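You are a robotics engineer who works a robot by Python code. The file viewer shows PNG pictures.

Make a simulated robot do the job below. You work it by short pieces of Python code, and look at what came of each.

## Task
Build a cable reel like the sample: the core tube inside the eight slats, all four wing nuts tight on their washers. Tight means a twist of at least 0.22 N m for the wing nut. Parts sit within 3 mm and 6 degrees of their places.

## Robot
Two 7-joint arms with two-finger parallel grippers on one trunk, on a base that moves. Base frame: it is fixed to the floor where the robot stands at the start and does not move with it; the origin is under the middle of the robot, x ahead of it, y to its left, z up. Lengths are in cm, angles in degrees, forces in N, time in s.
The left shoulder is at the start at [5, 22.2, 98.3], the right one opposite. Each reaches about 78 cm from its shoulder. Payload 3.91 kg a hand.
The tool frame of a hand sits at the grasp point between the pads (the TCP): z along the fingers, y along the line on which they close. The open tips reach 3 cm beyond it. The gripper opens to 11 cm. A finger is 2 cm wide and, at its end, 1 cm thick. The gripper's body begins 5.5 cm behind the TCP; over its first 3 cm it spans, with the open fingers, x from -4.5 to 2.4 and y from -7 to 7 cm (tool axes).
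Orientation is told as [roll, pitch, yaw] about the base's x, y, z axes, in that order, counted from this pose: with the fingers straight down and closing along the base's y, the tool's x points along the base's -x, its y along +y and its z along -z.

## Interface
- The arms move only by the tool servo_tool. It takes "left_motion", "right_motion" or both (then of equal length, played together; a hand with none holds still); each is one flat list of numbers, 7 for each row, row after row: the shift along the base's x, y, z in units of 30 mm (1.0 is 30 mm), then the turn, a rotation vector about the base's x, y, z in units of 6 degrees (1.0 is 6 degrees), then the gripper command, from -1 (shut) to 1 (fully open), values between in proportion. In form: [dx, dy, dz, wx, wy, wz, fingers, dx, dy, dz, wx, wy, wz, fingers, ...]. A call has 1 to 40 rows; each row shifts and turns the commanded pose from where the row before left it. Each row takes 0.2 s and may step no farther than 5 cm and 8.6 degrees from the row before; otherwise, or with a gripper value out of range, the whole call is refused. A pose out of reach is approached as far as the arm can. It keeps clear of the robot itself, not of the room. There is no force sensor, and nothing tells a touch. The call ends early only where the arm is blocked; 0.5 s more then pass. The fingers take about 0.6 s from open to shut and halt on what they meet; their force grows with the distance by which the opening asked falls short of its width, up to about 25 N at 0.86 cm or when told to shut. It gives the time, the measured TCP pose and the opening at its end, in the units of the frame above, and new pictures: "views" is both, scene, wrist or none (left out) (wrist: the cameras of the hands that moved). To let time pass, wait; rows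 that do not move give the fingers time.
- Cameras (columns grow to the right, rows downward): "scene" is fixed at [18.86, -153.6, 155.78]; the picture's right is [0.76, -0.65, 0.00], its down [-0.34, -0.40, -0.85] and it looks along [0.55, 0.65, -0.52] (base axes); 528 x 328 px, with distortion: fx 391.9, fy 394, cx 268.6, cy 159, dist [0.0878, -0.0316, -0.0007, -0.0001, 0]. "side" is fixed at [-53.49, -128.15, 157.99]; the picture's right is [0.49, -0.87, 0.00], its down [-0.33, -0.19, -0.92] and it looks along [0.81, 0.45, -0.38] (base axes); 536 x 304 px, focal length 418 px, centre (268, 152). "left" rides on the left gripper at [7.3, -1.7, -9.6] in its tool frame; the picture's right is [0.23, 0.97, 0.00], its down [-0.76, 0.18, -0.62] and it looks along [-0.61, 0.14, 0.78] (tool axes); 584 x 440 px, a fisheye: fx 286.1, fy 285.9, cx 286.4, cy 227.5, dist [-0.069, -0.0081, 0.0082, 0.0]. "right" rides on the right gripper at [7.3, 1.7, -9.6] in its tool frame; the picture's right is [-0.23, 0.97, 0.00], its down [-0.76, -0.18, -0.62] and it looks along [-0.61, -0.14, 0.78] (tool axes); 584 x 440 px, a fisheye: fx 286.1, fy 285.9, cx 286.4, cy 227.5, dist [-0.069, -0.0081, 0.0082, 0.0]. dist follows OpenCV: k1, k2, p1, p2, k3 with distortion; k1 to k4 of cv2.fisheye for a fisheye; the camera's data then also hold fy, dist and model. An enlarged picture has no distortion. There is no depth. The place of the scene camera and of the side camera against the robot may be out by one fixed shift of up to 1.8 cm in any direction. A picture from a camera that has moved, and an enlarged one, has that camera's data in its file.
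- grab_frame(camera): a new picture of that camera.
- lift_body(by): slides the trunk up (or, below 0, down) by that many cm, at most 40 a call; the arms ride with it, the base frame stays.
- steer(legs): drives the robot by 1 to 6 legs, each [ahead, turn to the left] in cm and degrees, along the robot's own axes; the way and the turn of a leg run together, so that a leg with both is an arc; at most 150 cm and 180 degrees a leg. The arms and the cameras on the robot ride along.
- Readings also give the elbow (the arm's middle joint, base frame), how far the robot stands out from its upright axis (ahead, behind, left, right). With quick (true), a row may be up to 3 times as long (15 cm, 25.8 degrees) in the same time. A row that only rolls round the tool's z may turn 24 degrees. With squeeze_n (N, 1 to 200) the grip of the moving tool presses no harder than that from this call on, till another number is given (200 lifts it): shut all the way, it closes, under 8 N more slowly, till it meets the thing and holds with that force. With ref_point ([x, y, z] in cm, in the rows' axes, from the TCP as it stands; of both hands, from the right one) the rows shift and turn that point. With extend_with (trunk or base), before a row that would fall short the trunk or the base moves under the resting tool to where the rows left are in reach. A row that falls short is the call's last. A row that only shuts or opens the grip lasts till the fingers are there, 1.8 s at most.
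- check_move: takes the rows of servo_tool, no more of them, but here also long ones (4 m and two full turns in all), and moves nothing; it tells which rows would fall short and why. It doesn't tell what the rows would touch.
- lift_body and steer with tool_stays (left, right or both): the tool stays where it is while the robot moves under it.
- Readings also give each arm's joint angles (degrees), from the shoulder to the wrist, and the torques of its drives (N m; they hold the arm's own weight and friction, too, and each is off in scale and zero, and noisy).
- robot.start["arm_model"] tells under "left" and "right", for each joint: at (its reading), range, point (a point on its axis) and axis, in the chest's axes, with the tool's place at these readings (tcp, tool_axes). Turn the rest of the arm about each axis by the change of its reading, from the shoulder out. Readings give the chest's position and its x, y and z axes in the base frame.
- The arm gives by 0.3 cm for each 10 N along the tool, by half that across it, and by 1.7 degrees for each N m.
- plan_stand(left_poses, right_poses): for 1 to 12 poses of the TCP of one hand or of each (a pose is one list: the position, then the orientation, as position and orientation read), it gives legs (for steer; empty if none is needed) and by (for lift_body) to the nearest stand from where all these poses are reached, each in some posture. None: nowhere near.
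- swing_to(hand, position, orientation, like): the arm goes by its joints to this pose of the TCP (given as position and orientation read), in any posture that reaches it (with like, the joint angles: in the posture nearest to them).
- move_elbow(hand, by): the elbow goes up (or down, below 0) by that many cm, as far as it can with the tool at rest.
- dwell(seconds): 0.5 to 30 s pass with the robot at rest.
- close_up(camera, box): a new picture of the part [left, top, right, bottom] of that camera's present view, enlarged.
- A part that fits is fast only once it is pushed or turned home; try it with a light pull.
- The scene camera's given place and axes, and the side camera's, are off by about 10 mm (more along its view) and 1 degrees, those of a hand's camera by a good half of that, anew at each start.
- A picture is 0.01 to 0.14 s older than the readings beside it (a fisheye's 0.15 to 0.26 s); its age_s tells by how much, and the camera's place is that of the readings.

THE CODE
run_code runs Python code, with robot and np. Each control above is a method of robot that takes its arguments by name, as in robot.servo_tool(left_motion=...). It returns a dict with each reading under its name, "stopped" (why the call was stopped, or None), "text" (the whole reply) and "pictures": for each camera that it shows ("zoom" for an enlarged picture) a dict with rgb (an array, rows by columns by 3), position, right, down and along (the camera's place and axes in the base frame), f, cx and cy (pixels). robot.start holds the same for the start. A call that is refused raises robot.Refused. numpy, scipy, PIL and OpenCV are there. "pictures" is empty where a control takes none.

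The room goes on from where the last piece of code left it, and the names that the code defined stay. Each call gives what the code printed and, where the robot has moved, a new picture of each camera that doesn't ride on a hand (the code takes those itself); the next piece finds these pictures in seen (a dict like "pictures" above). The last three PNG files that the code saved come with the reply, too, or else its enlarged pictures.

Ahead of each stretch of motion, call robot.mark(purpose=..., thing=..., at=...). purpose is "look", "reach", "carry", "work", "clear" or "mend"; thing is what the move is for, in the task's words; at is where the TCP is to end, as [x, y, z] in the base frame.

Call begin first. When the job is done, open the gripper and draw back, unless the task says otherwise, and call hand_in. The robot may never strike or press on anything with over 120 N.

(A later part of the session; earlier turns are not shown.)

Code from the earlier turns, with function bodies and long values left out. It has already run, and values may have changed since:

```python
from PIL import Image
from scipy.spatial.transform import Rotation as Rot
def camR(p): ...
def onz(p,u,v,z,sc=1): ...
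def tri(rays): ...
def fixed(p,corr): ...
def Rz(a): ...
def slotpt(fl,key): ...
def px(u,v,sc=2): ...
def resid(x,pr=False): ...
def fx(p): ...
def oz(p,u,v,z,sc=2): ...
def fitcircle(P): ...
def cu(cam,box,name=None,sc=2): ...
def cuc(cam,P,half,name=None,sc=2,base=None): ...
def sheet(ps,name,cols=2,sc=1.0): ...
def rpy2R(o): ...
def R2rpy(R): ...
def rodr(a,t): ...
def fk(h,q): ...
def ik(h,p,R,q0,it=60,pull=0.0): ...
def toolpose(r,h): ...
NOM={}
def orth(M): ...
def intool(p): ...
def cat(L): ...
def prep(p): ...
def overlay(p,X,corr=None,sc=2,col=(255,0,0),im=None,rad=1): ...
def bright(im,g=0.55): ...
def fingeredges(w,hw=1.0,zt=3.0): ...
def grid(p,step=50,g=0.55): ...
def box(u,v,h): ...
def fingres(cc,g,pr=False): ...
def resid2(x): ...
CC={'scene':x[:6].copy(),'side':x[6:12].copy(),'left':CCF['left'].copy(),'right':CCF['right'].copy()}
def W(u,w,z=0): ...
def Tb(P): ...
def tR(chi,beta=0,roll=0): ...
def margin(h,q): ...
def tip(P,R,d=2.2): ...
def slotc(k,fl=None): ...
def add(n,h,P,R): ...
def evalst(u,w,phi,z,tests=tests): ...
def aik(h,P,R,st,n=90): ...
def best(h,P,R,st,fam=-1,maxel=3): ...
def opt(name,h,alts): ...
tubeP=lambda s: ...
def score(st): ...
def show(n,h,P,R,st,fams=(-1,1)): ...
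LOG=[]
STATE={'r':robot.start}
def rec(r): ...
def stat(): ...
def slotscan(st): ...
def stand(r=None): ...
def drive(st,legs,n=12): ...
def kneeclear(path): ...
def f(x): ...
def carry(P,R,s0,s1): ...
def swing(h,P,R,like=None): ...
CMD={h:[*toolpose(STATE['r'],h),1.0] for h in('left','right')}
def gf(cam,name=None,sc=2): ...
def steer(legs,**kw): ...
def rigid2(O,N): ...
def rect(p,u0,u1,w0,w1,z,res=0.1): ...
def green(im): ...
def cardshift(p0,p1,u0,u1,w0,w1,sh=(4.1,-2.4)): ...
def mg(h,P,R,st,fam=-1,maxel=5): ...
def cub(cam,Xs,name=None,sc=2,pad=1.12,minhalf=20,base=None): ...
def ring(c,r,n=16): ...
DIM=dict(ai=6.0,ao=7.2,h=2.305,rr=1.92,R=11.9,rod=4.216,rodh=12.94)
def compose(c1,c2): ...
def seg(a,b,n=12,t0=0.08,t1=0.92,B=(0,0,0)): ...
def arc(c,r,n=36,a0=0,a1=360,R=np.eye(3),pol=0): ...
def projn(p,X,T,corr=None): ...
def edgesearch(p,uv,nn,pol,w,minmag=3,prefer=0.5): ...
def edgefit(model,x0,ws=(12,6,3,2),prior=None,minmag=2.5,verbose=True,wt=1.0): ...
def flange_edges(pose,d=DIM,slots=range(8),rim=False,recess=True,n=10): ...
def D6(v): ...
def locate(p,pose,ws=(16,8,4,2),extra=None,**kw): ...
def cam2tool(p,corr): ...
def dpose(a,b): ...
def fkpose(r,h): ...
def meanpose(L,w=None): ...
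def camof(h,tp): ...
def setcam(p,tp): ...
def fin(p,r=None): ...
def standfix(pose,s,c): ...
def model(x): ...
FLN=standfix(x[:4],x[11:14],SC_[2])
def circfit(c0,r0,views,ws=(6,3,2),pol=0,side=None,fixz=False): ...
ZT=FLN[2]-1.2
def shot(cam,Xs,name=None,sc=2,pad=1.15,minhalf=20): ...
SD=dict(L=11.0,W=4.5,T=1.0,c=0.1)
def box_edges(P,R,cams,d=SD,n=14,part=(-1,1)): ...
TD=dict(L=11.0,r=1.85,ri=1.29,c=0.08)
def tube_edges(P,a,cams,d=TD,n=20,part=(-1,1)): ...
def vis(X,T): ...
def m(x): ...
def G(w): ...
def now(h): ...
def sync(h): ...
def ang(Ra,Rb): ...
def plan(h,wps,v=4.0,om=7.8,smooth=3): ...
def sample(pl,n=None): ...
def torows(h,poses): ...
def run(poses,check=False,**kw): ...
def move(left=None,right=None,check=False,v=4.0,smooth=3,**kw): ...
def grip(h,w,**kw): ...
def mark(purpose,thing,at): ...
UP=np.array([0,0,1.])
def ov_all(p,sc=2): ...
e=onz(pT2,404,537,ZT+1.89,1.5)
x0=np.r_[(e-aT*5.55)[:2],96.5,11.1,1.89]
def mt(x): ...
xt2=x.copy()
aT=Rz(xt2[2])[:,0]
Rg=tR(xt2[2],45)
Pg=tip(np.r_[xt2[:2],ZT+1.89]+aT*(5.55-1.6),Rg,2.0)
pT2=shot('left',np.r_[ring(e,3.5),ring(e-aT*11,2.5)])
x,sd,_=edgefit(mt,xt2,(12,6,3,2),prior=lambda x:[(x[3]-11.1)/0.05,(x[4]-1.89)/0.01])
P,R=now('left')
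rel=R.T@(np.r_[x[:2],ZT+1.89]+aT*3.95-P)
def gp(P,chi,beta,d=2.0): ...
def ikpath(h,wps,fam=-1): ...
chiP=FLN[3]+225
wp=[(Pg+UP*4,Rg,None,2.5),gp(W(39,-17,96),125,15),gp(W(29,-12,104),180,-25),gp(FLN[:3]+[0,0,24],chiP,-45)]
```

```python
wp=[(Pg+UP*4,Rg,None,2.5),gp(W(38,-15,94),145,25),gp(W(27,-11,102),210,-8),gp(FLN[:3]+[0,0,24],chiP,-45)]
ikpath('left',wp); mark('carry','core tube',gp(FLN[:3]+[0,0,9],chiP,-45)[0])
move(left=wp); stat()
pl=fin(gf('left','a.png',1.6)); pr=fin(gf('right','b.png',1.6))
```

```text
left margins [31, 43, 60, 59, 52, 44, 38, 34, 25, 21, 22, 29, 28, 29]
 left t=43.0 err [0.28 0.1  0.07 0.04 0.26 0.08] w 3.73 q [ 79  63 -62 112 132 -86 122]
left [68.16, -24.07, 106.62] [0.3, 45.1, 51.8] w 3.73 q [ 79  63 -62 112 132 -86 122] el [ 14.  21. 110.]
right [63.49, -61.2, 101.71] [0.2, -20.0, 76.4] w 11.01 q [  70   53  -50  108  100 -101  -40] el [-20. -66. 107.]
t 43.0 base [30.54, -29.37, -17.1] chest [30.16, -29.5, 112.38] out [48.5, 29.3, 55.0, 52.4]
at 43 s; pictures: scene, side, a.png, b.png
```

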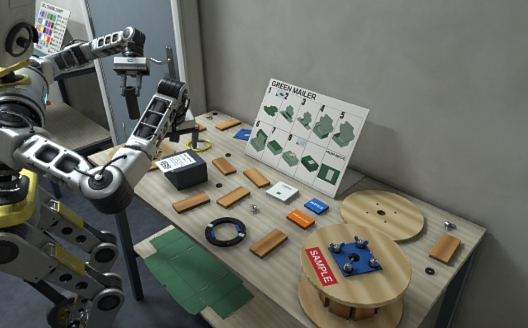

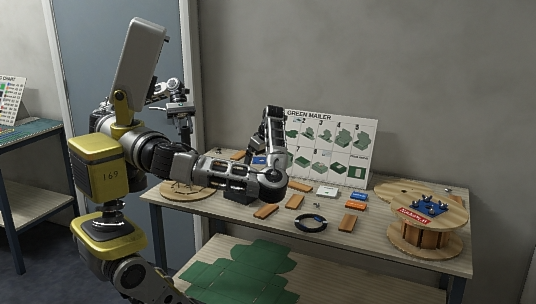

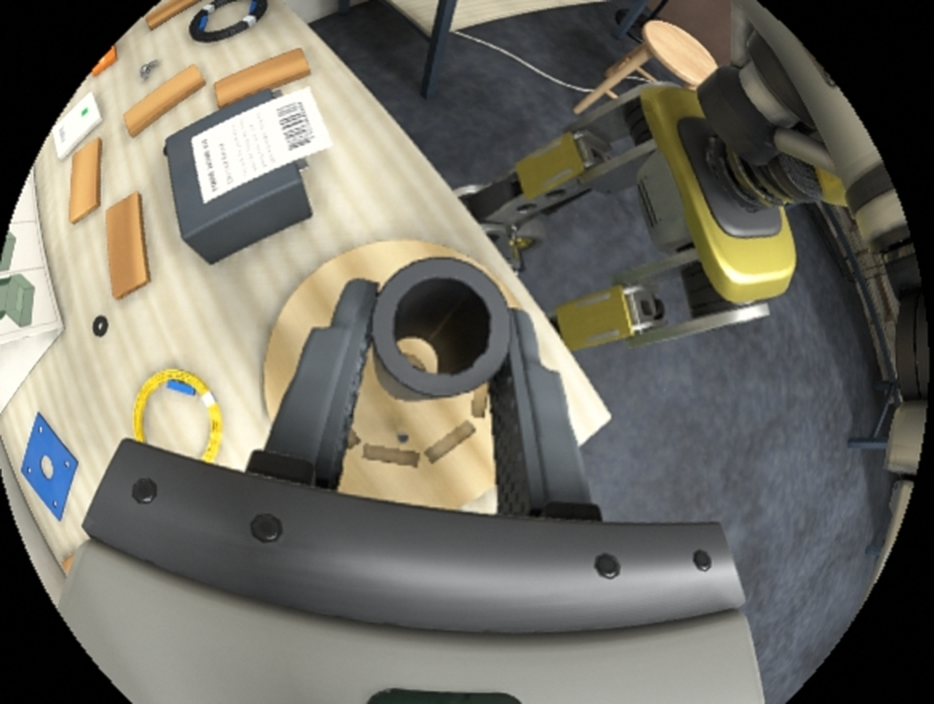

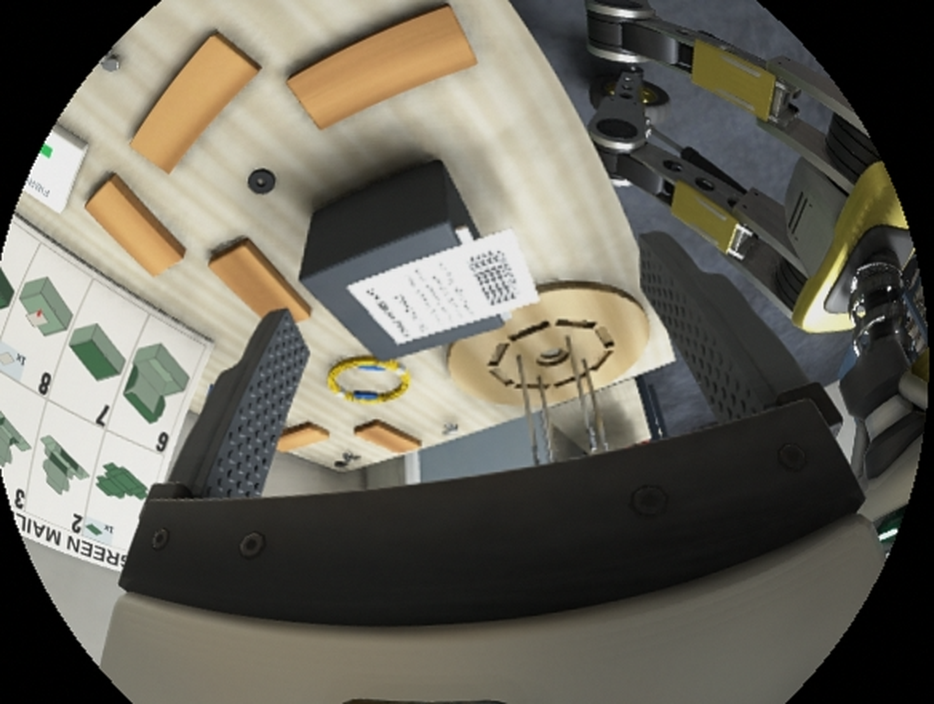

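```python
def hand_boxes(tp,w,m=0.12):
    P,R=tp; B=[(P+R@[-1.05,0,-9.5],R,np.array([3.45,7,4.0])+m)]
    for s in(-1,1):
        B.append((P+R@[0,s*(w/2+0.5),1.5],R,np.array([1,0.5,1.5])+m)); B.append((P+R@[0,s*(w/2+0.8),-2.4],R,np.array([1.1,0.8,3.1])+m))
        B.append((P+R@[0,s*(w/2+0.9),-5.0],R,np.array([1.3,1.0,0.7])+m))
    return B
def rod_boxes(fl,m=0.1):
    return [(fl[:3]+Rz(fl[3]+45+90*k)@[DIM['rod'],0,DIM['rodh']/2],np.eye(3),np.array([0.3+m,0.3+m,DIM['rodh']/2+m])) for k in range(4)]
def tube_boxes(P,a,m=0.05):
    a=a/np.linalg.norm(a); e=np.cross(a,[1,0.1,0]); e/=np.linalg.norm(e); f_=np.cross(a,e); B=[]
    for t in np.radians(np.arange(0,360,22.5)):
        r=np.cos(t)*e+np.sin(t)*f_; B.append((P+r*1.59,np.c_[r,np.cross(a,r),a],np.array([0.3+m,0.39,TD['L']/2+m])))
    return B
def slat_boxes(P,R,m=0.08): return [(P,R,np.array([SD['L'],SD['W'],SD['T']])/2+m)]
STATIC=[(W(18.5,-35.5,ZT+3.8),Rz(-4),np.array([5.6,6.6,4.1])),(W(16,-35.5,ZT+7.6),Rz(-4),np.array([8,4.3,0.4]))]
def hidden(c,X,B):
    hid=np.zeros(len(X),bool)
    for P,R,hs in B:
        o=(c-P)@R; d=(X-c)@R
        with np.errstate(divide='ignore',invalid='ignore'):
            t1=(-hs-o)/d; t2=(hs-o)/d
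        tn=np.minimum(t1,t2).max(1); tf=np.maximum(t1,t2).min(1); hid|=(tn<tf)&(tn<1)&(tf>0)
    return hid
def occ(XT,p,B):
    X,T=XT
    if T.shape[1]==6: T=np.c_[T,np.ones(len(T))]
    T=T.copy(); T[:,6]*=~hidden(p['position'],X,B); return X,T
def pad7(XT): X,T=XT; return (X,T if T.shape[1]==7 else np.c_[T,np.ones(len(T))])
def tube_all(P,a,c):
    X,T=tube_edges(P,a,c); a=a/np.linalg.norm(a); e=np.cross(a,[1,0.1,0]); e/=np.linalg.norm(e); R=np.c_[e,np.cross(a,e),a]
    s=np.sign((c-P)@a); L=[(X,T)]
    Xi,Ti=arc(P-s*a*TD['L']/2,TD['ri'],36,R=R); L.append(occ((Xi,Ti),{'position':c},tube_boxes(P,a,-0.08)))
    return cat(L)
HELD={}
P,R=now('left'); Pc=P+R@[0.15,0,2.0]-UP*3.95
pin=shot('left',np.r_[ring(Pc+UP*5.55,2.3),ring(Pc-UP*5.55,2.3)])
def axis_of(x): return Rot.from_rotvec(np.radians([x[0],x[1],0])).apply(UP)
TD['ri']=1.31
def mt(x):
    a=axis_of(x[3:5]); TD['ri']=x[5]; return [(pin,*occ(tube_all(x[:3],a,pin['position']),pin,hand_boxes(pin['tool'],3.8,0.02)),None)]
x,sd,_=edgefit(mt,np.r_[Pc,0,0,1.31],(16,8,4,2)); print(x,sd,'in tool',R.T@(x[:3]+axis_of(x[3:5])*3.95-P),R.T@axis_of(x[3:5]))
HELD['left']=(R.T@(x[:3]-P),R.T@axis_of(x[3:5])); xin=x.copy()
Image.fromarray(overlay(dict(pin,rgb=bright(pin['rgb'])),vis(*mt(x)[0][1:3]),None,1.5)).save('a.png')
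```

```text
edges ['79/87/108 m0.14']
[ 67.321 -25.092 101.51   -0.372   0.033   1.311] [0.002 0.001 0.009 0.021 0.023 0.004] in tool [ 0.235 -0.001  1.845] [ 0.705  0.008 -0.709]
at 43 s; pictures: a.png
```

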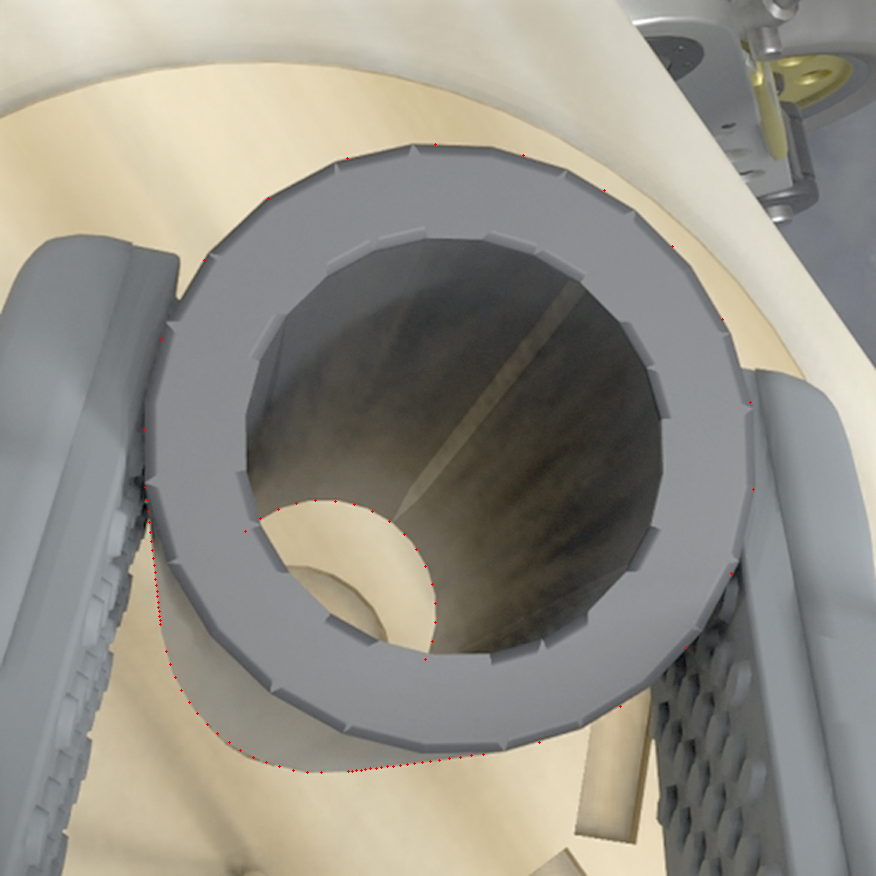

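```python
def align(a,b):
    a=a/np.linalg.norm(a); b=b/np.linalg.norm(b); v=np.cross(a,b); s=np.linalg.norm(v)
    return np.eye(3) if s<1e-9 else Rot.from_rotvec(v/s*np.arctan2(s,a@b)).as_matrix()
sync('left'); P,R=now('left'); pc,ac=HELD['left']
Rt=align(R@ac,UP)@R; Pt=FLN[:3]+UP*(0.6+TD['L']/2)-Rt@pc
move(left=[(Pt+UP*9,Rt,None,2.5),(Pt,Rt,None,2.5)])
PLACED=[]
def fit_tube():
    global FLN
    P,R=now('left'); pc,ac=HELD['left']; Pc=P+R@pc; a=R@ac
    vs=[shot('left',ring(FLN[:3],7.6)),shot('left',np.r_[ring(Pc+a*5.55,2.3),ring(Pc-a*5.55,2.3)]),shot('right',np.r_[ring(FLN[:3],7.6),ring(Pc,2)])]
    hb=hand_boxes((P,R),3.8)+hand_boxes(now('right'),STATE['r']['right_width'])+STATIC+PLACED+rod_boxes(FLN)
    x0=np.r_[Pc,-np.degrees(a[1]),np.degrees(a[0]),FLN[:2],FLN[3],np.zeros(12)]
    tb=tube_boxes(Pc,a); VIS={}
    def m(x):
        a=axis_of(x[3:5]); fl=np.r_[x[5:7],FLN[2],x[7]]; FE=pad7(flange_edges(fl,rim=True)); out=[]
        for i,p in enumerate(vs):
            X,T=cat([FE,tube_all(x[:3],a,p['position'])]); n=len(FE[0])
            if i not in VIS: VIS[i]=T[:,6]*np.r_[~hidden(p['position'],X[:n],hb+tb+[(fl[:3]-UP*0.3,np.eye(3),np.array([.01,.01,.01]))]),~hidden(p['position'],X[n:],hb)]
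            T[:,6]=VIS[i]; out.append((p,X,T,D6(x[8:14] if p['cam']=='left' else x[14:20])))
        return out
    pr=lambda x:np.r_[(x[:3]-x0[:3])/0.5,(x[3:5]-x0[3:5])/2,(x[5:8]-x0[5:8])/[.3,.3,1],x[8:11]/.07,x[11:14]/.1,x[14:17]/.1,x[17:20]/.15]
    x,sd,_=edgefit(m,x0,(12,6,3,2),prior=pr)
    FLN=np.r_[x[5:7],FLN[2],x[7]]; a=axis_of(x[3:5]); bot=x[:3]-a*TD['L']/2-FLN[:3]
    print('bottom vs recess',bot,'tilt',x[3:5],'flange',FLN,'cams',x[8:].round(2))
    sheet([overlay(dict(p,rgb=bright(p['rgb'],.75)),vis(X,T),c,1) for p,X,T,c in m(x)],'a.png')
    return bot,a
bot,a_=fit_tube()
```

```text
left t=45.1 err [-0.23  0.08 -0.18  0.4   0.06 -0.2 ] w 3.73 q [ 62  65 -69 113 119 -74 109]
edges ['167/173/422 m0.13', '118/124/422 m0.20', '188/200/422 m0.10']
bottom vs recess [-0.202  0.179  0.465] tilt [ 0.38  -0.126] flange [ 67.126 -25.183  81.106   6.209] cams [-0.01 -0.02 -0.06 -0.05 -0.17  0.01  0.02 -0.04  0.01 -0.03  0.11  0.04]
at 45 s; pictures: scene, side, a.png
```

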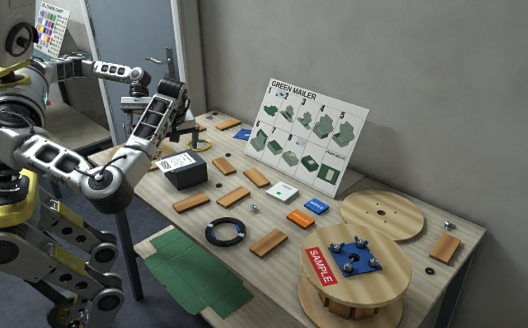

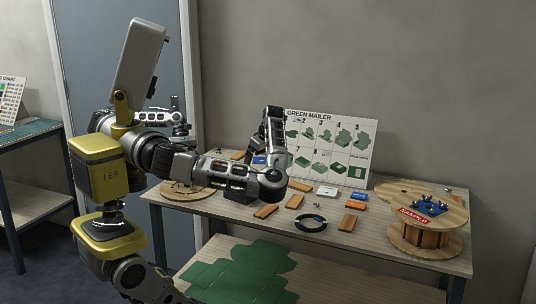

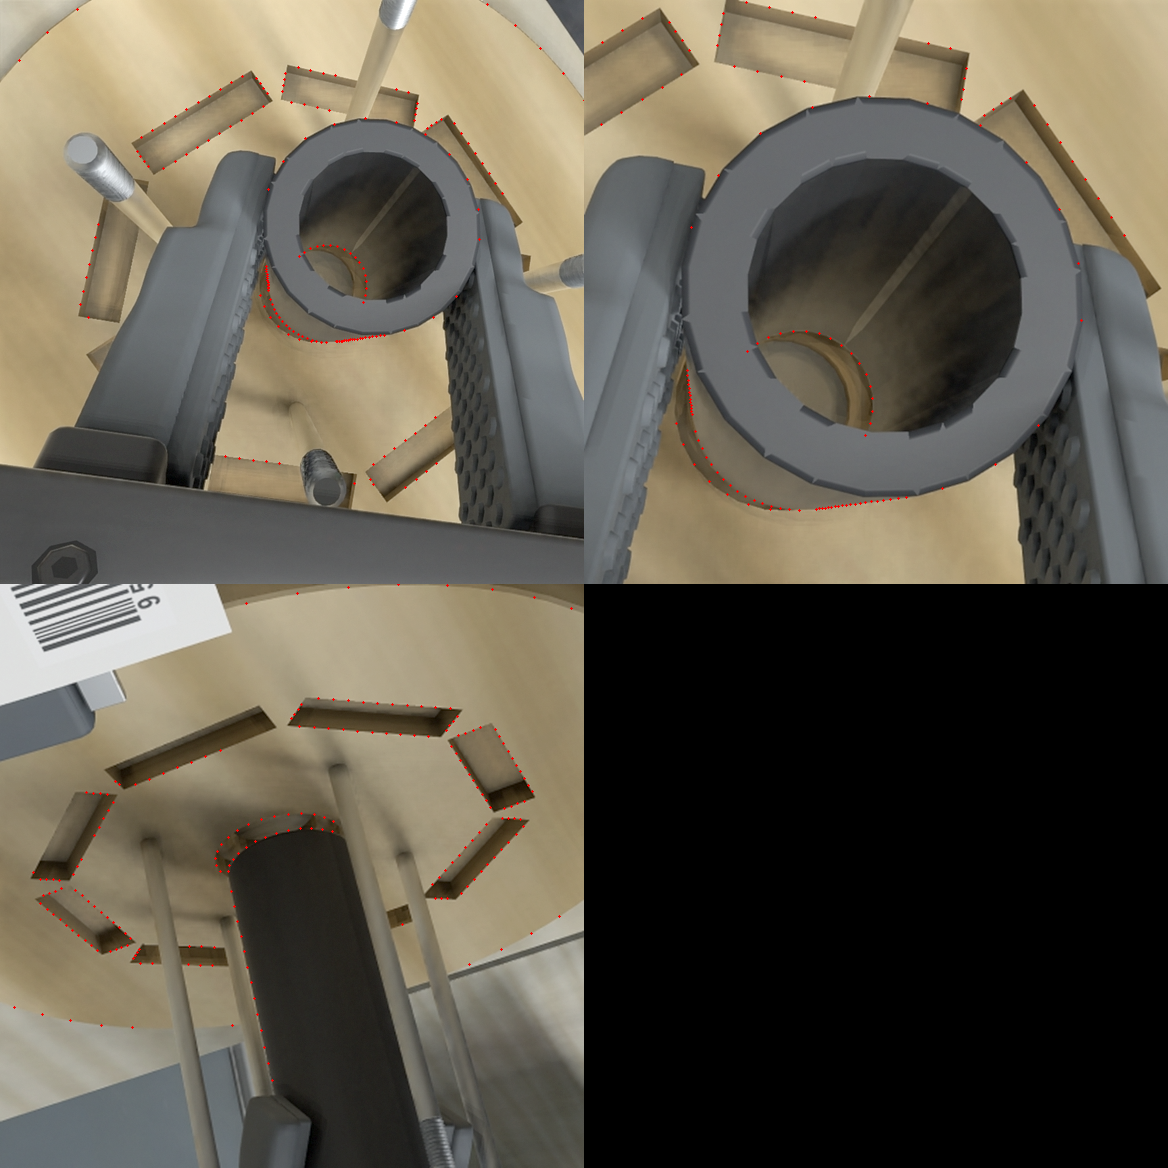

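```python
def nudge(h,d,Rd=None,about=None,n=1,g=None,**kw):
    P,R,g0=CMD[h]; Rd=np.eye(3) if Rd is None else Rd; about=P if about is None else about
    P1=Rd@(P-about)+about+np.array(d,float); rv=Rot.from_matrix(Rd).as_rotvec()
    return run({h:[(P+(P1-P)*k/n,Rot.from_rotvec(rv*k/n).as_matrix()@R,g0 if g is None else g) for k in range(1,n+1)]},**kw)
nudge('left',-bot+UP*0.25,align(a_,UP),FLN[:3]+bot,n=2)
bot,a_=fit_tube()
```

```text
left t=45.7 err [-0.18  0.04 -0.04 -0.   -0.22 -0.22] w 3.73 q [ 61  64 -69 112 120 -73 108]
edges ['154/169/422 m0.16', '100/123/422 m0.34', '191/199/422 m0.09']
bottom vs recess [0.059 0.017 0.421] tilt [ 0.017 -0.271] flange [ 67.121 -25.226  81.106   6.215] cams [-0.01 -0.05 -0.1  -0.07  0.03 -0.02  0.02 -0.08  0.03 -0.02  0.09  0.04]
at 46 s; pictures: scene, side, a.png
```

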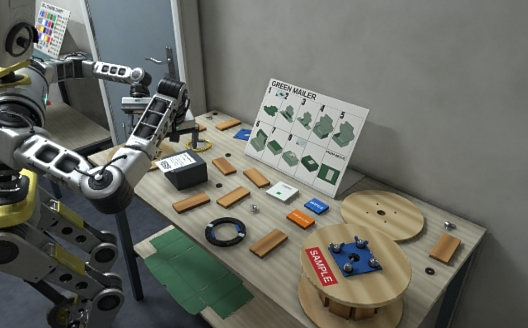

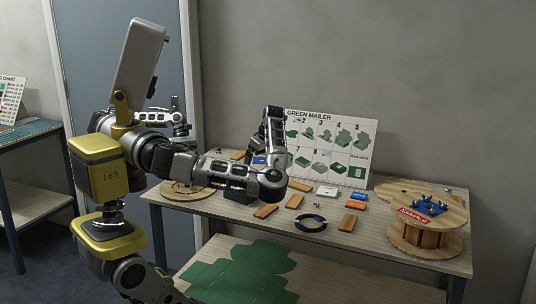

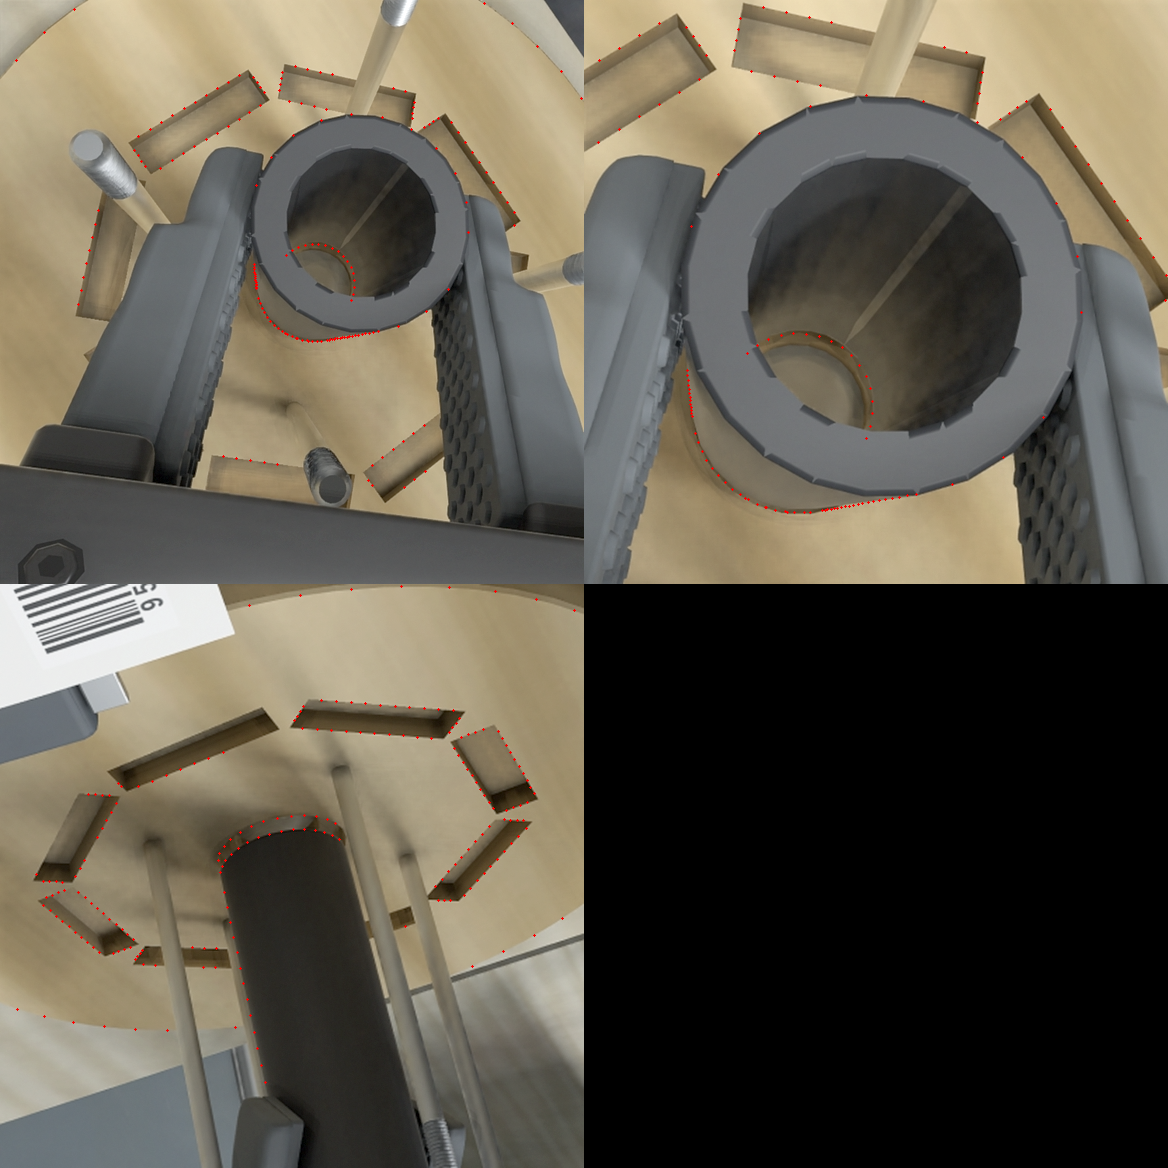

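```python
p1=gf('left'); print(p1['age_s']); r=rec(robot.dwell(seconds=0.5)); p2=gf('left'); print(r['clock'],np.abs(p1['rgb'].astype(int)-p2['rgb']).mean(),r['left_position'],LOG[-2]['left_position'])
bot,a_=fit_tube()
```

```text
0.213
46.2 5.337339144873392 [68.05, -24.09, 92.16] [68.05, -24.1, 92.16]
edges ['143/160/422 m0.12', '93/118/422 m0.34', '189/191/422 m0.11']
bottom vs recess [0.064 0.005 0.319] tilt [ 0.131 -0.365] flange [ 67.15  -25.232  81.106   6.147] cams [-0.02 -0.07  0.02 -0.04 -0.19 -0.01  0.02 -0.05  0.03 -0.01  0.06  0.07]
at 46 s; pictures: scene, side, a.png
```

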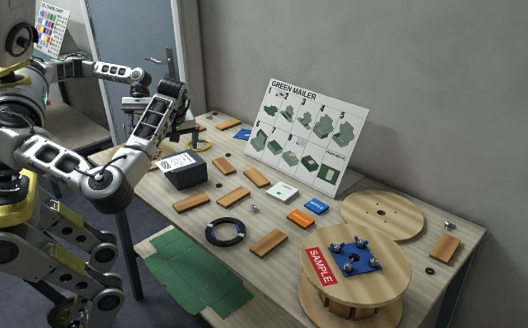

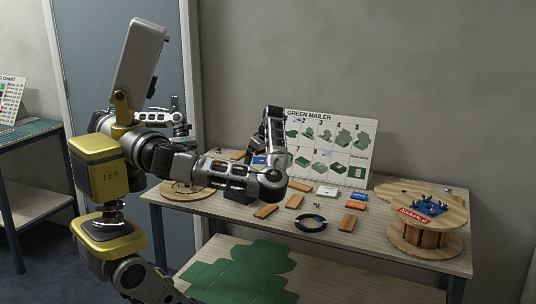

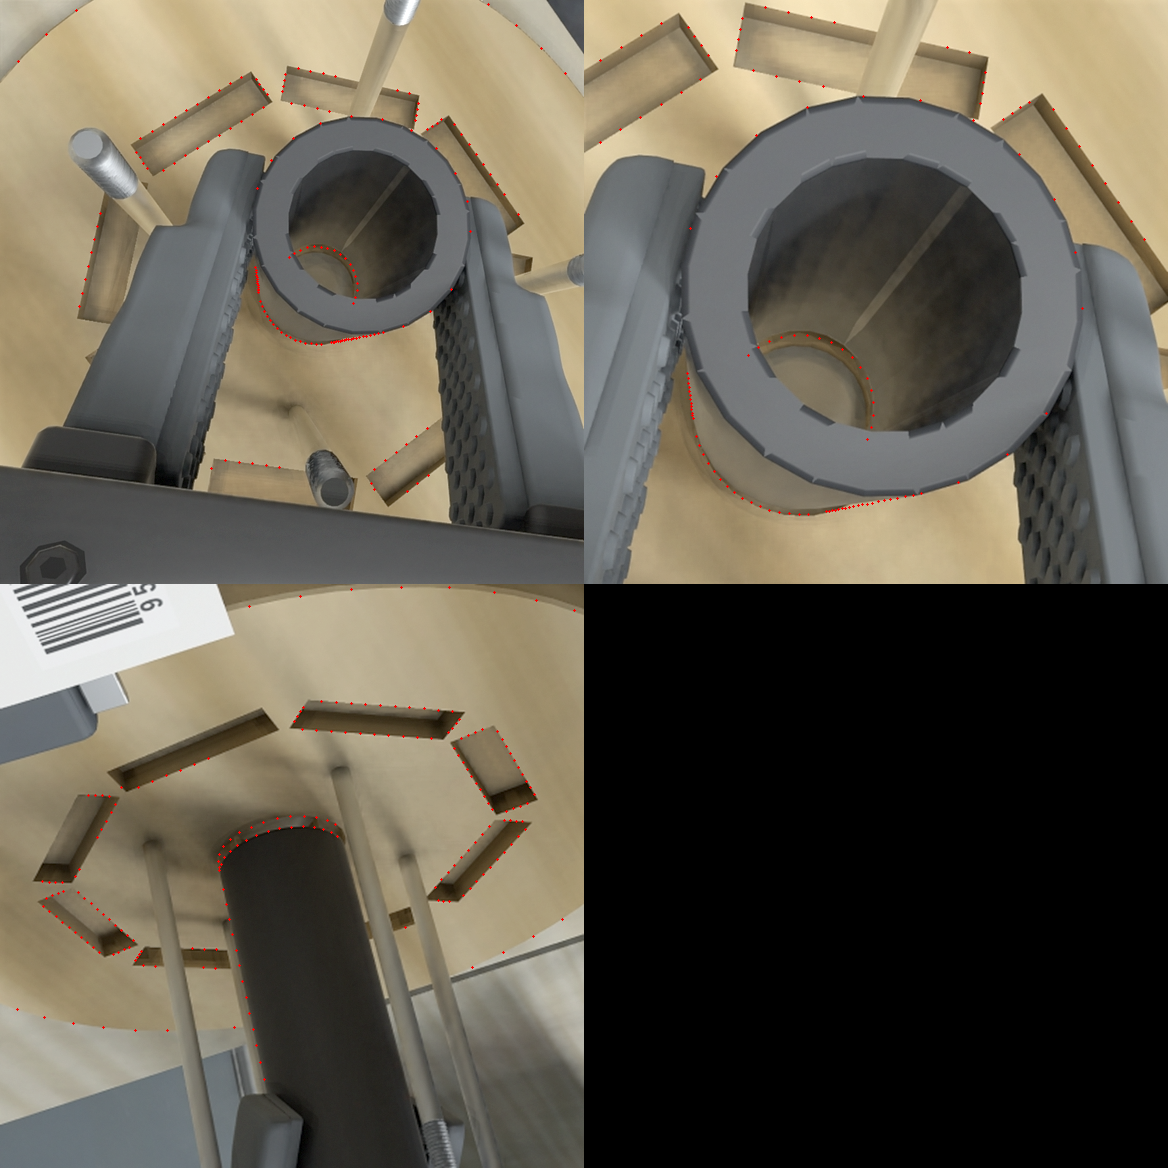

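```python
def pert_tool(p,c): return cam2tool(p,compose(c,CC[p['cam']]*0)) if False else tool_of(fixed(p,c))
def tool_of(q):
    h=q['cam']; t,Rn=NOM[h]; c=CC[h]; Rc=Rot.from_rotvec(c[3:]).as_matrix().T@Rn; tc=t+Rn.T@c[:3]
    R=orth(camR(q)).T@Rc; return q['position']-R@tc,R
def fit_tube(slip=0.003):
    global FLN
    P,R=now('left'); pc,ac=HELD['left']; Pc=P+R@pc; a=R@ac
    vs=[shot('left',ring(FLN[:3],7.6)),shot('left',np.r_[ring(Pc+a*5.55,2.3),ring(Pc-a*5.55,2.3)]),shot('right',np.r_[ring(FLN[:3],7.6),ring(Pc,2)])]
    hb=hand_boxes((P,R),3.8)+hand_boxes(now('right'),STATE['r']['right_width'])+STATIC+PLACED+rod_boxes(FLN)
    x0=np.r_[np.zeros(5),FLN[:2],FLN[3],np.zeros(12)]
    tb=tube_boxes(Pc,a,0.15); VIS={}
    def part(x):
        P,R=tool_of(fixed(vs[0],D6(x[8:14]))); return P+R@pc+x[:3],Rot.from_rotvec(np.radians([x[3],x[4],0])).apply(R@ac)
    def m(x):
        Pc,a=part(x); fl=np.r_[x[5:7],FLN[2],x[7]]; FE=pad7(flange_edges(fl,rim=True)); out=[]
        for i,p in enumerate(vs):
            X,T=cat([FE,tube_all(Pc,a,p['position'])]); n=len(FE[0])
            if i not in VIS: VIS[i]=T[:,6]*np.r_[~hidden(p['position'],X[:n],hb+tb),~hidden(p['position'],X[n:],hb)&(X[n:,2]>FLN[2])]
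            T[:,6]=VIS[i]; out.append((p,X,T,D6(x[8:14] if p['cam']=='left' else x[14:20])))
        return out
    pr=lambda x:np.r_[x[:3]/slip,x[3:5]/(slip*8),(x[5:8]-x0[5:8])/[.3,.3,1],x[8:11]/.07,x[11:14]/.1,x[14:17]/.1,x[17:20]/.15]
    x,sd,_=edgefit(m,x0,(10,5,2.5,1.5),prior=pr)
    FLN=np.r_[x[5:7],FLN[2],x[7]]; Pc,a=part(x); bot=Pc-a*TD['L']/2-FLN[:3]
    print('bottom vs recess',bot,'tilt',np.degrees(a[:2]),'slip',x[:5],'flange',FLN,'cams',x[8:].round(2))
    sheet([overlay(dict(p,rgb=bright(p['rgb'],.75)),vis(X,T),c,1) for p,X,T,c in m(x)],'a.png')
    return bot,a
bot,a_=fit_tube()
```

```text
edges ['150/162/422 m0.21', '107/114/422 m0.29', '186/188/422 m0.13']
bottom vs recess [ 0.038 -0.073  0.333] tilt [-0.197  0.355] slip [0.004 0.002 0.001 0.029 0.   ] flange [ 67.156 -25.19   81.106   6.152] cams [-0.01 -0.01  0.   -0.01 -0.18 -0.01  0.04 -0.03  0.06 -0.01  0.06  0.07]
at 46 s; pictures: a.png
```

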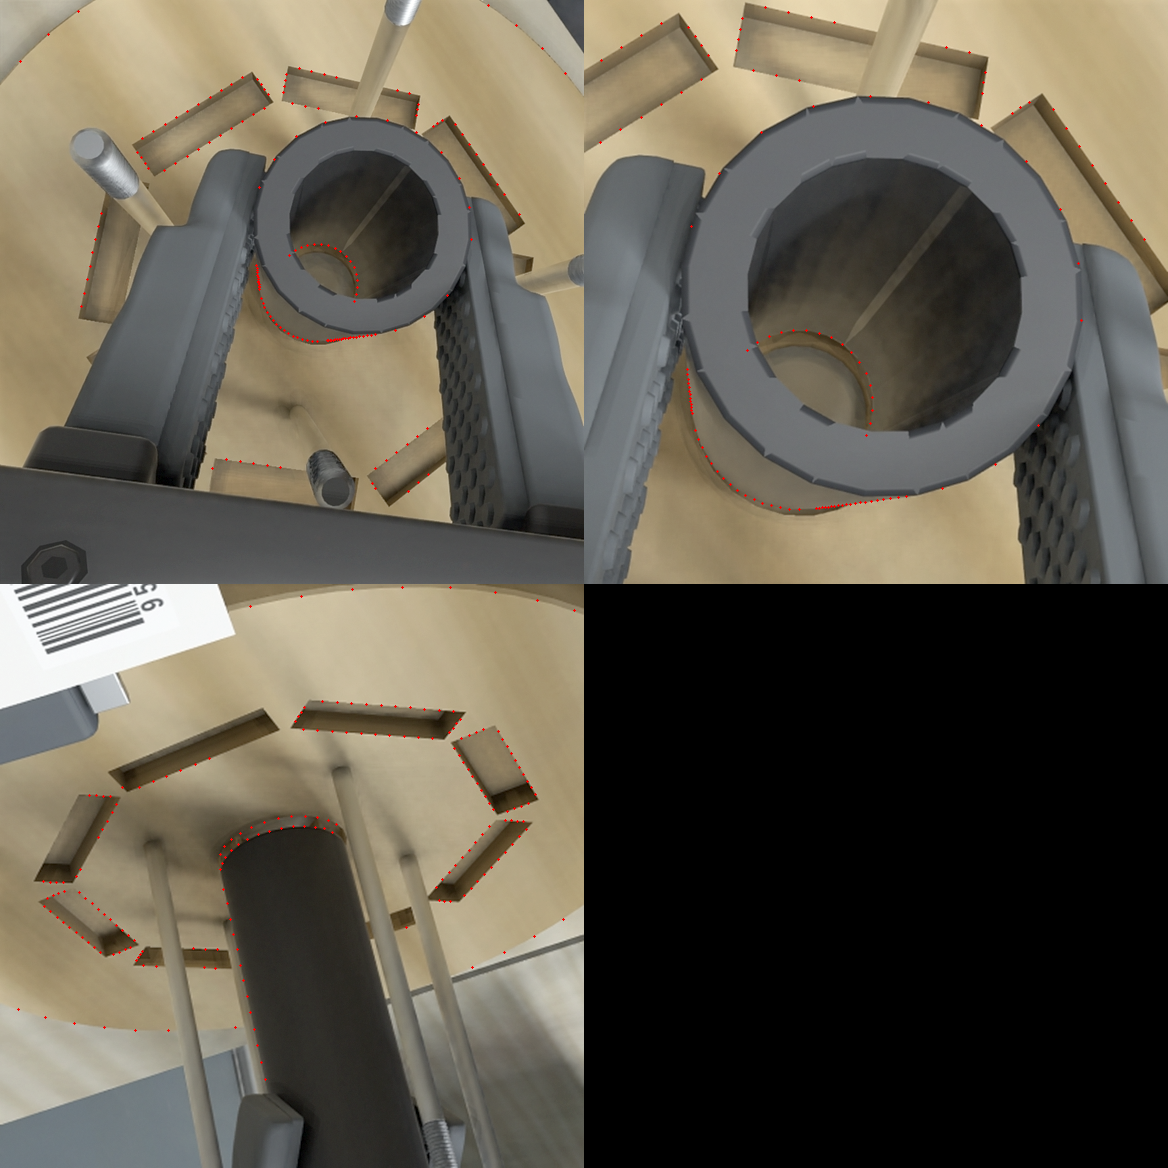

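```python
va=shot('right',ring(FLN[:3],7.6)); vb=shot('right',ring(FLN[:3],7.6),minhalf=130)
hb=hand_boxes(now('left'),3.8)+hand_boxes(now('right'),11)+STATIC+rod_boxes(FLN)+tube_boxes(FLN[:3]+UP*5.9,UP,0.15)
XT=occ(flange_edges(FLN),va,hb)
def m(x): return [(dict(p,cx=p['cx']+x[6],cy=p['cy']+x[7]),*XT,D6(x[:6])) for p in(va,vb)]
prep(va);prep(vb)
x,sd,_=edgefit(m,np.zeros(8),(4,2,1.5),prior=lambda x:x[:6]/0.3); print(va['f'],vb['f'],x,sd[6:])
```

```text
edges ['148/149/254 m0.06', '152/154/254 m0.11']
1697.6 457.7 [ 0.026 -0.013  0.008  0.013  0.059  0.061 -0.396 -0.427] [0.124 0.09 ]
at 46 s; pictures: 193_zoom.png, 195_zoom.png
```

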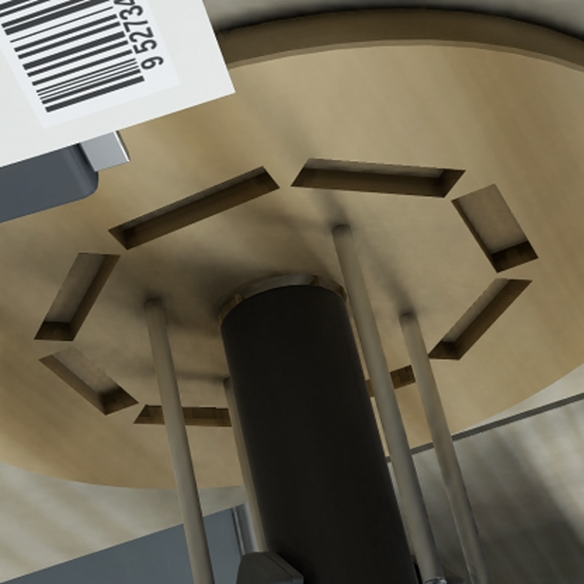

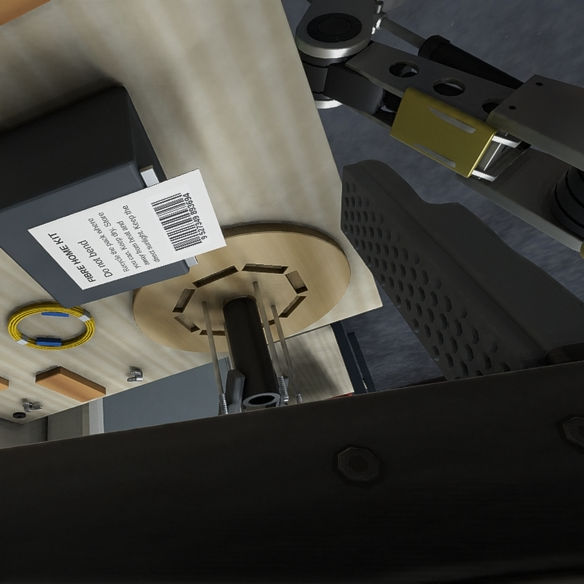

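```python
def _half(p): p['cx']-=0.5; p['cy']-=0.5; return p
def cu(cam,box,name=None,sc=2):
    p=_half(dict(robot.close_up(camera=cam,box=[float(b) for b in box])['pictures']['zoom'],cam=cam))
    if name:
        im=Image.fromarray(p['rgb']); im.resize((int(im.width*sc),int(im.height*sc)),Image.LANCZOS).save(name)
    return p
def gf(cam,name=None,sc=2):
    p=_half(dict(robot.grab_frame(camera=cam)['pictures'][cam],cam=cam))
    if name:
        im=Image.fromarray(p['rgb']); im.resize((int(im.width*sc),int(im.height*sc)),Image.LANCZOS).save(name)
    return p
def nudge(h,d,Rd=None,about=None,n=1,g=None,hold=1,**kw):
    P,R,g0=CMD[h]; Rd=np.eye(3) if Rd is None else Rd; about=P if about is None else about
    P1=Rd@(P-about)+about+np.array(d,float); rv=Rot.from_matrix(Rd).as_rotvec()
    ps=[(P+(P1-P)*k/n,Rot.from_rotvec(rv*k/n).as_matrix()@R,g0 if g is None else g) for k in range(1,n+1)]
    return run({h:ps+[ps[-1]]*hold},**kw)
bot,a_=fit_tube(0.01)
mark('work','core tube',CMD['left'][0]-UP*1.0)
nudge('left',[-bot[0],-bot[1],-0.55],n=3,hold=2)
bot,a_=fit_tube(0.02); print(STATE['r']['left_joint torques'],LOG[-2]['left_joint torques'])
```

```text
edges ['149/160/422 m0.16', '102/109/422 m0.20', '190/192/422 m0.12']
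bottom vs recess [ 0.036 -0.074  0.341] tilt [-0.18   0.286] slip [0.003 0.011 0.007 0.076 0.044] flange [ 67.162 -25.262  81.106   6.154] cams [-0.06 -0.1   0.   -0.04 -0.19 -0.   -0.   -0.07 -0.02 -0.    0.04  0.07]
 left t=47.3 err [-0.1   0.06 -0.04  0.05 -0.1  -0.21] w 3.73 q [ 61  64 -69 112 119 -73 107]
edges ['139/141/422 m0.08', '85/88/422 m0.18', '168/169/422 m0.11']
bottom vs recess [ 0.08  -0.006 -0.206] tilt [-0.138  0.255] slip [ 0.002  0.012 -0.016  0.139  0.005] flange [ 67.152 -25.173  81.106   6.186] cams [-0.01 -0.03 -0.02 -0.03 -0.18  0.01  0.02 -0.03  0.04 -0.    0.07  0.05]
[6.58, 2.29, 7.92, 3.16, 0.52, 0.36, 0.04] [7.09, 2.38, 7.83, 2.65, 0.62, 0.24, 0.02]
at 47 s; pictures: scene, side, a.png
```

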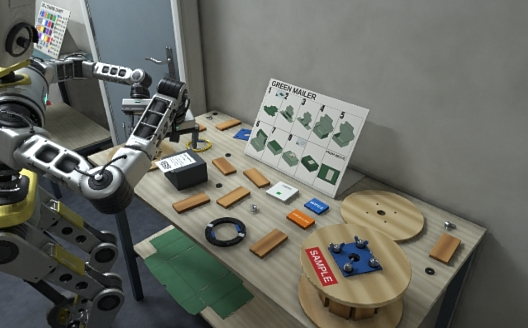

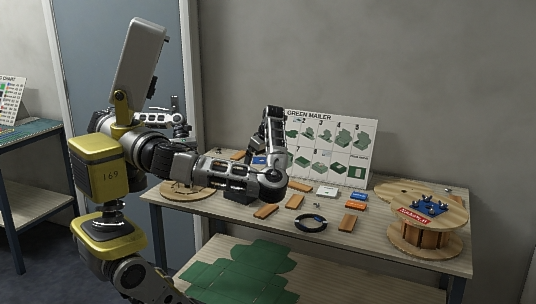

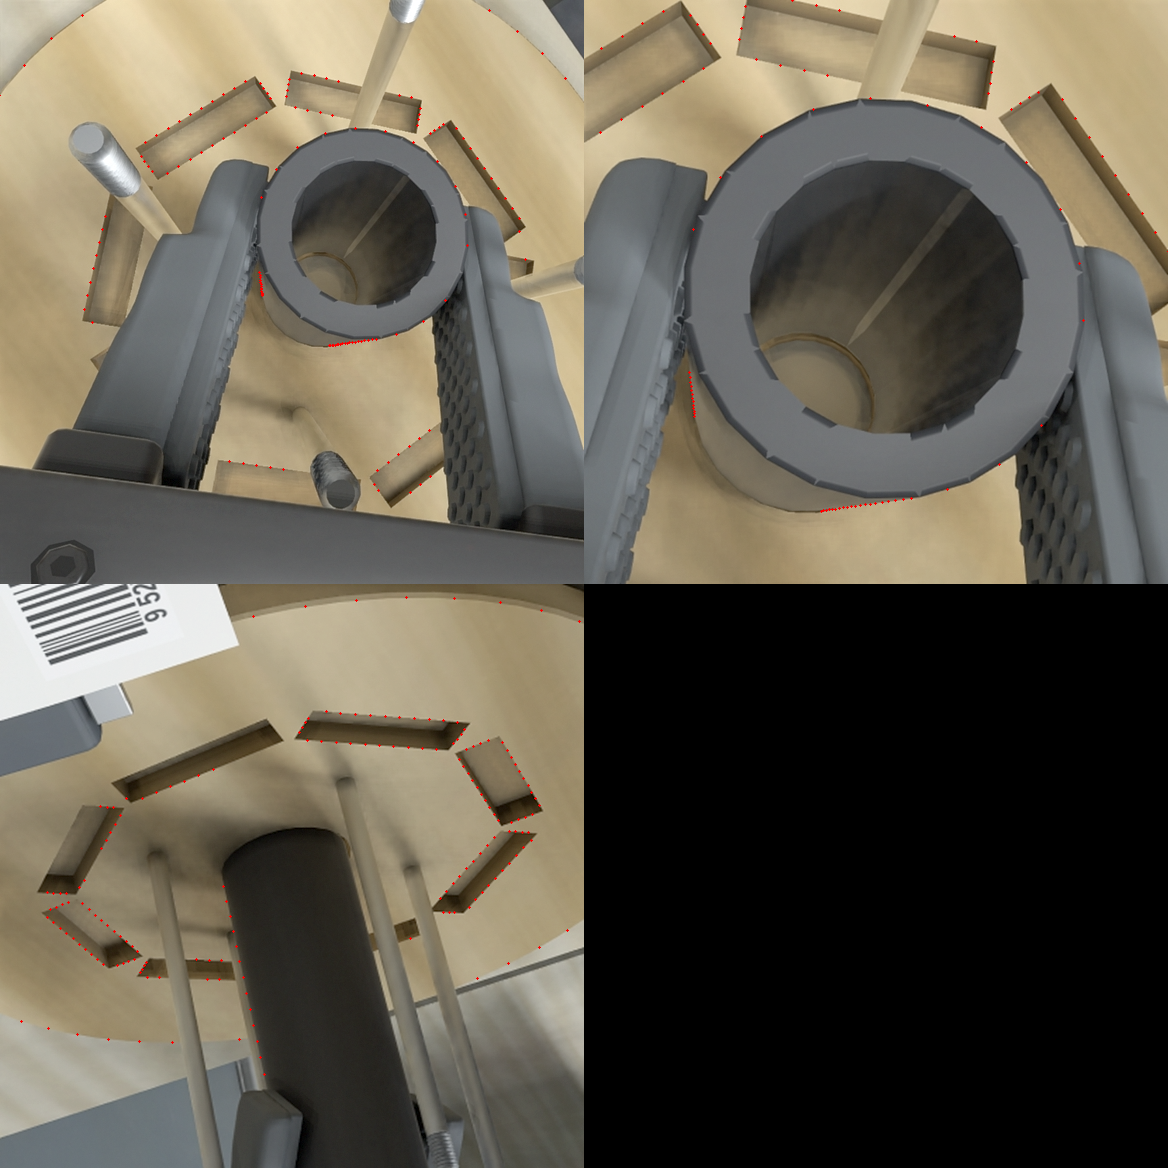

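```python
nudge('left',[-0.05,0,-0.7],n=3,hold=2)
bot,a_=fit_tube(0.02); print(STATE['r']['left_joint torques'])
```

```text
left t=48.4 err [-0.11 -0.02  0.15 -0.01 -0.01 -0.33] w 3.73 q [ 60  64 -69 112 119 -72 106]
edges ['131/137/422 m0.07', '79/81/422 m0.12', '173/173/422 m0.11']
bottom vs recess [ 0.015 -0.068 -0.75 ] tilt [-0.095  0.324] slip [ 0.002  0.014 -0.007  0.128  0.018] flange [ 67.179 -25.166  81.106   6.117] cams [-0.01  0.01  0.01 -0.06 -0.24 -0.02  0.03  0.   -0.02 -0.03  0.02  0.04]
[5.22, 2.45, 5.35, 1.96, -0.06, 0.11, -0.04]
at 48 s; pictures: scene, side, a.png
```

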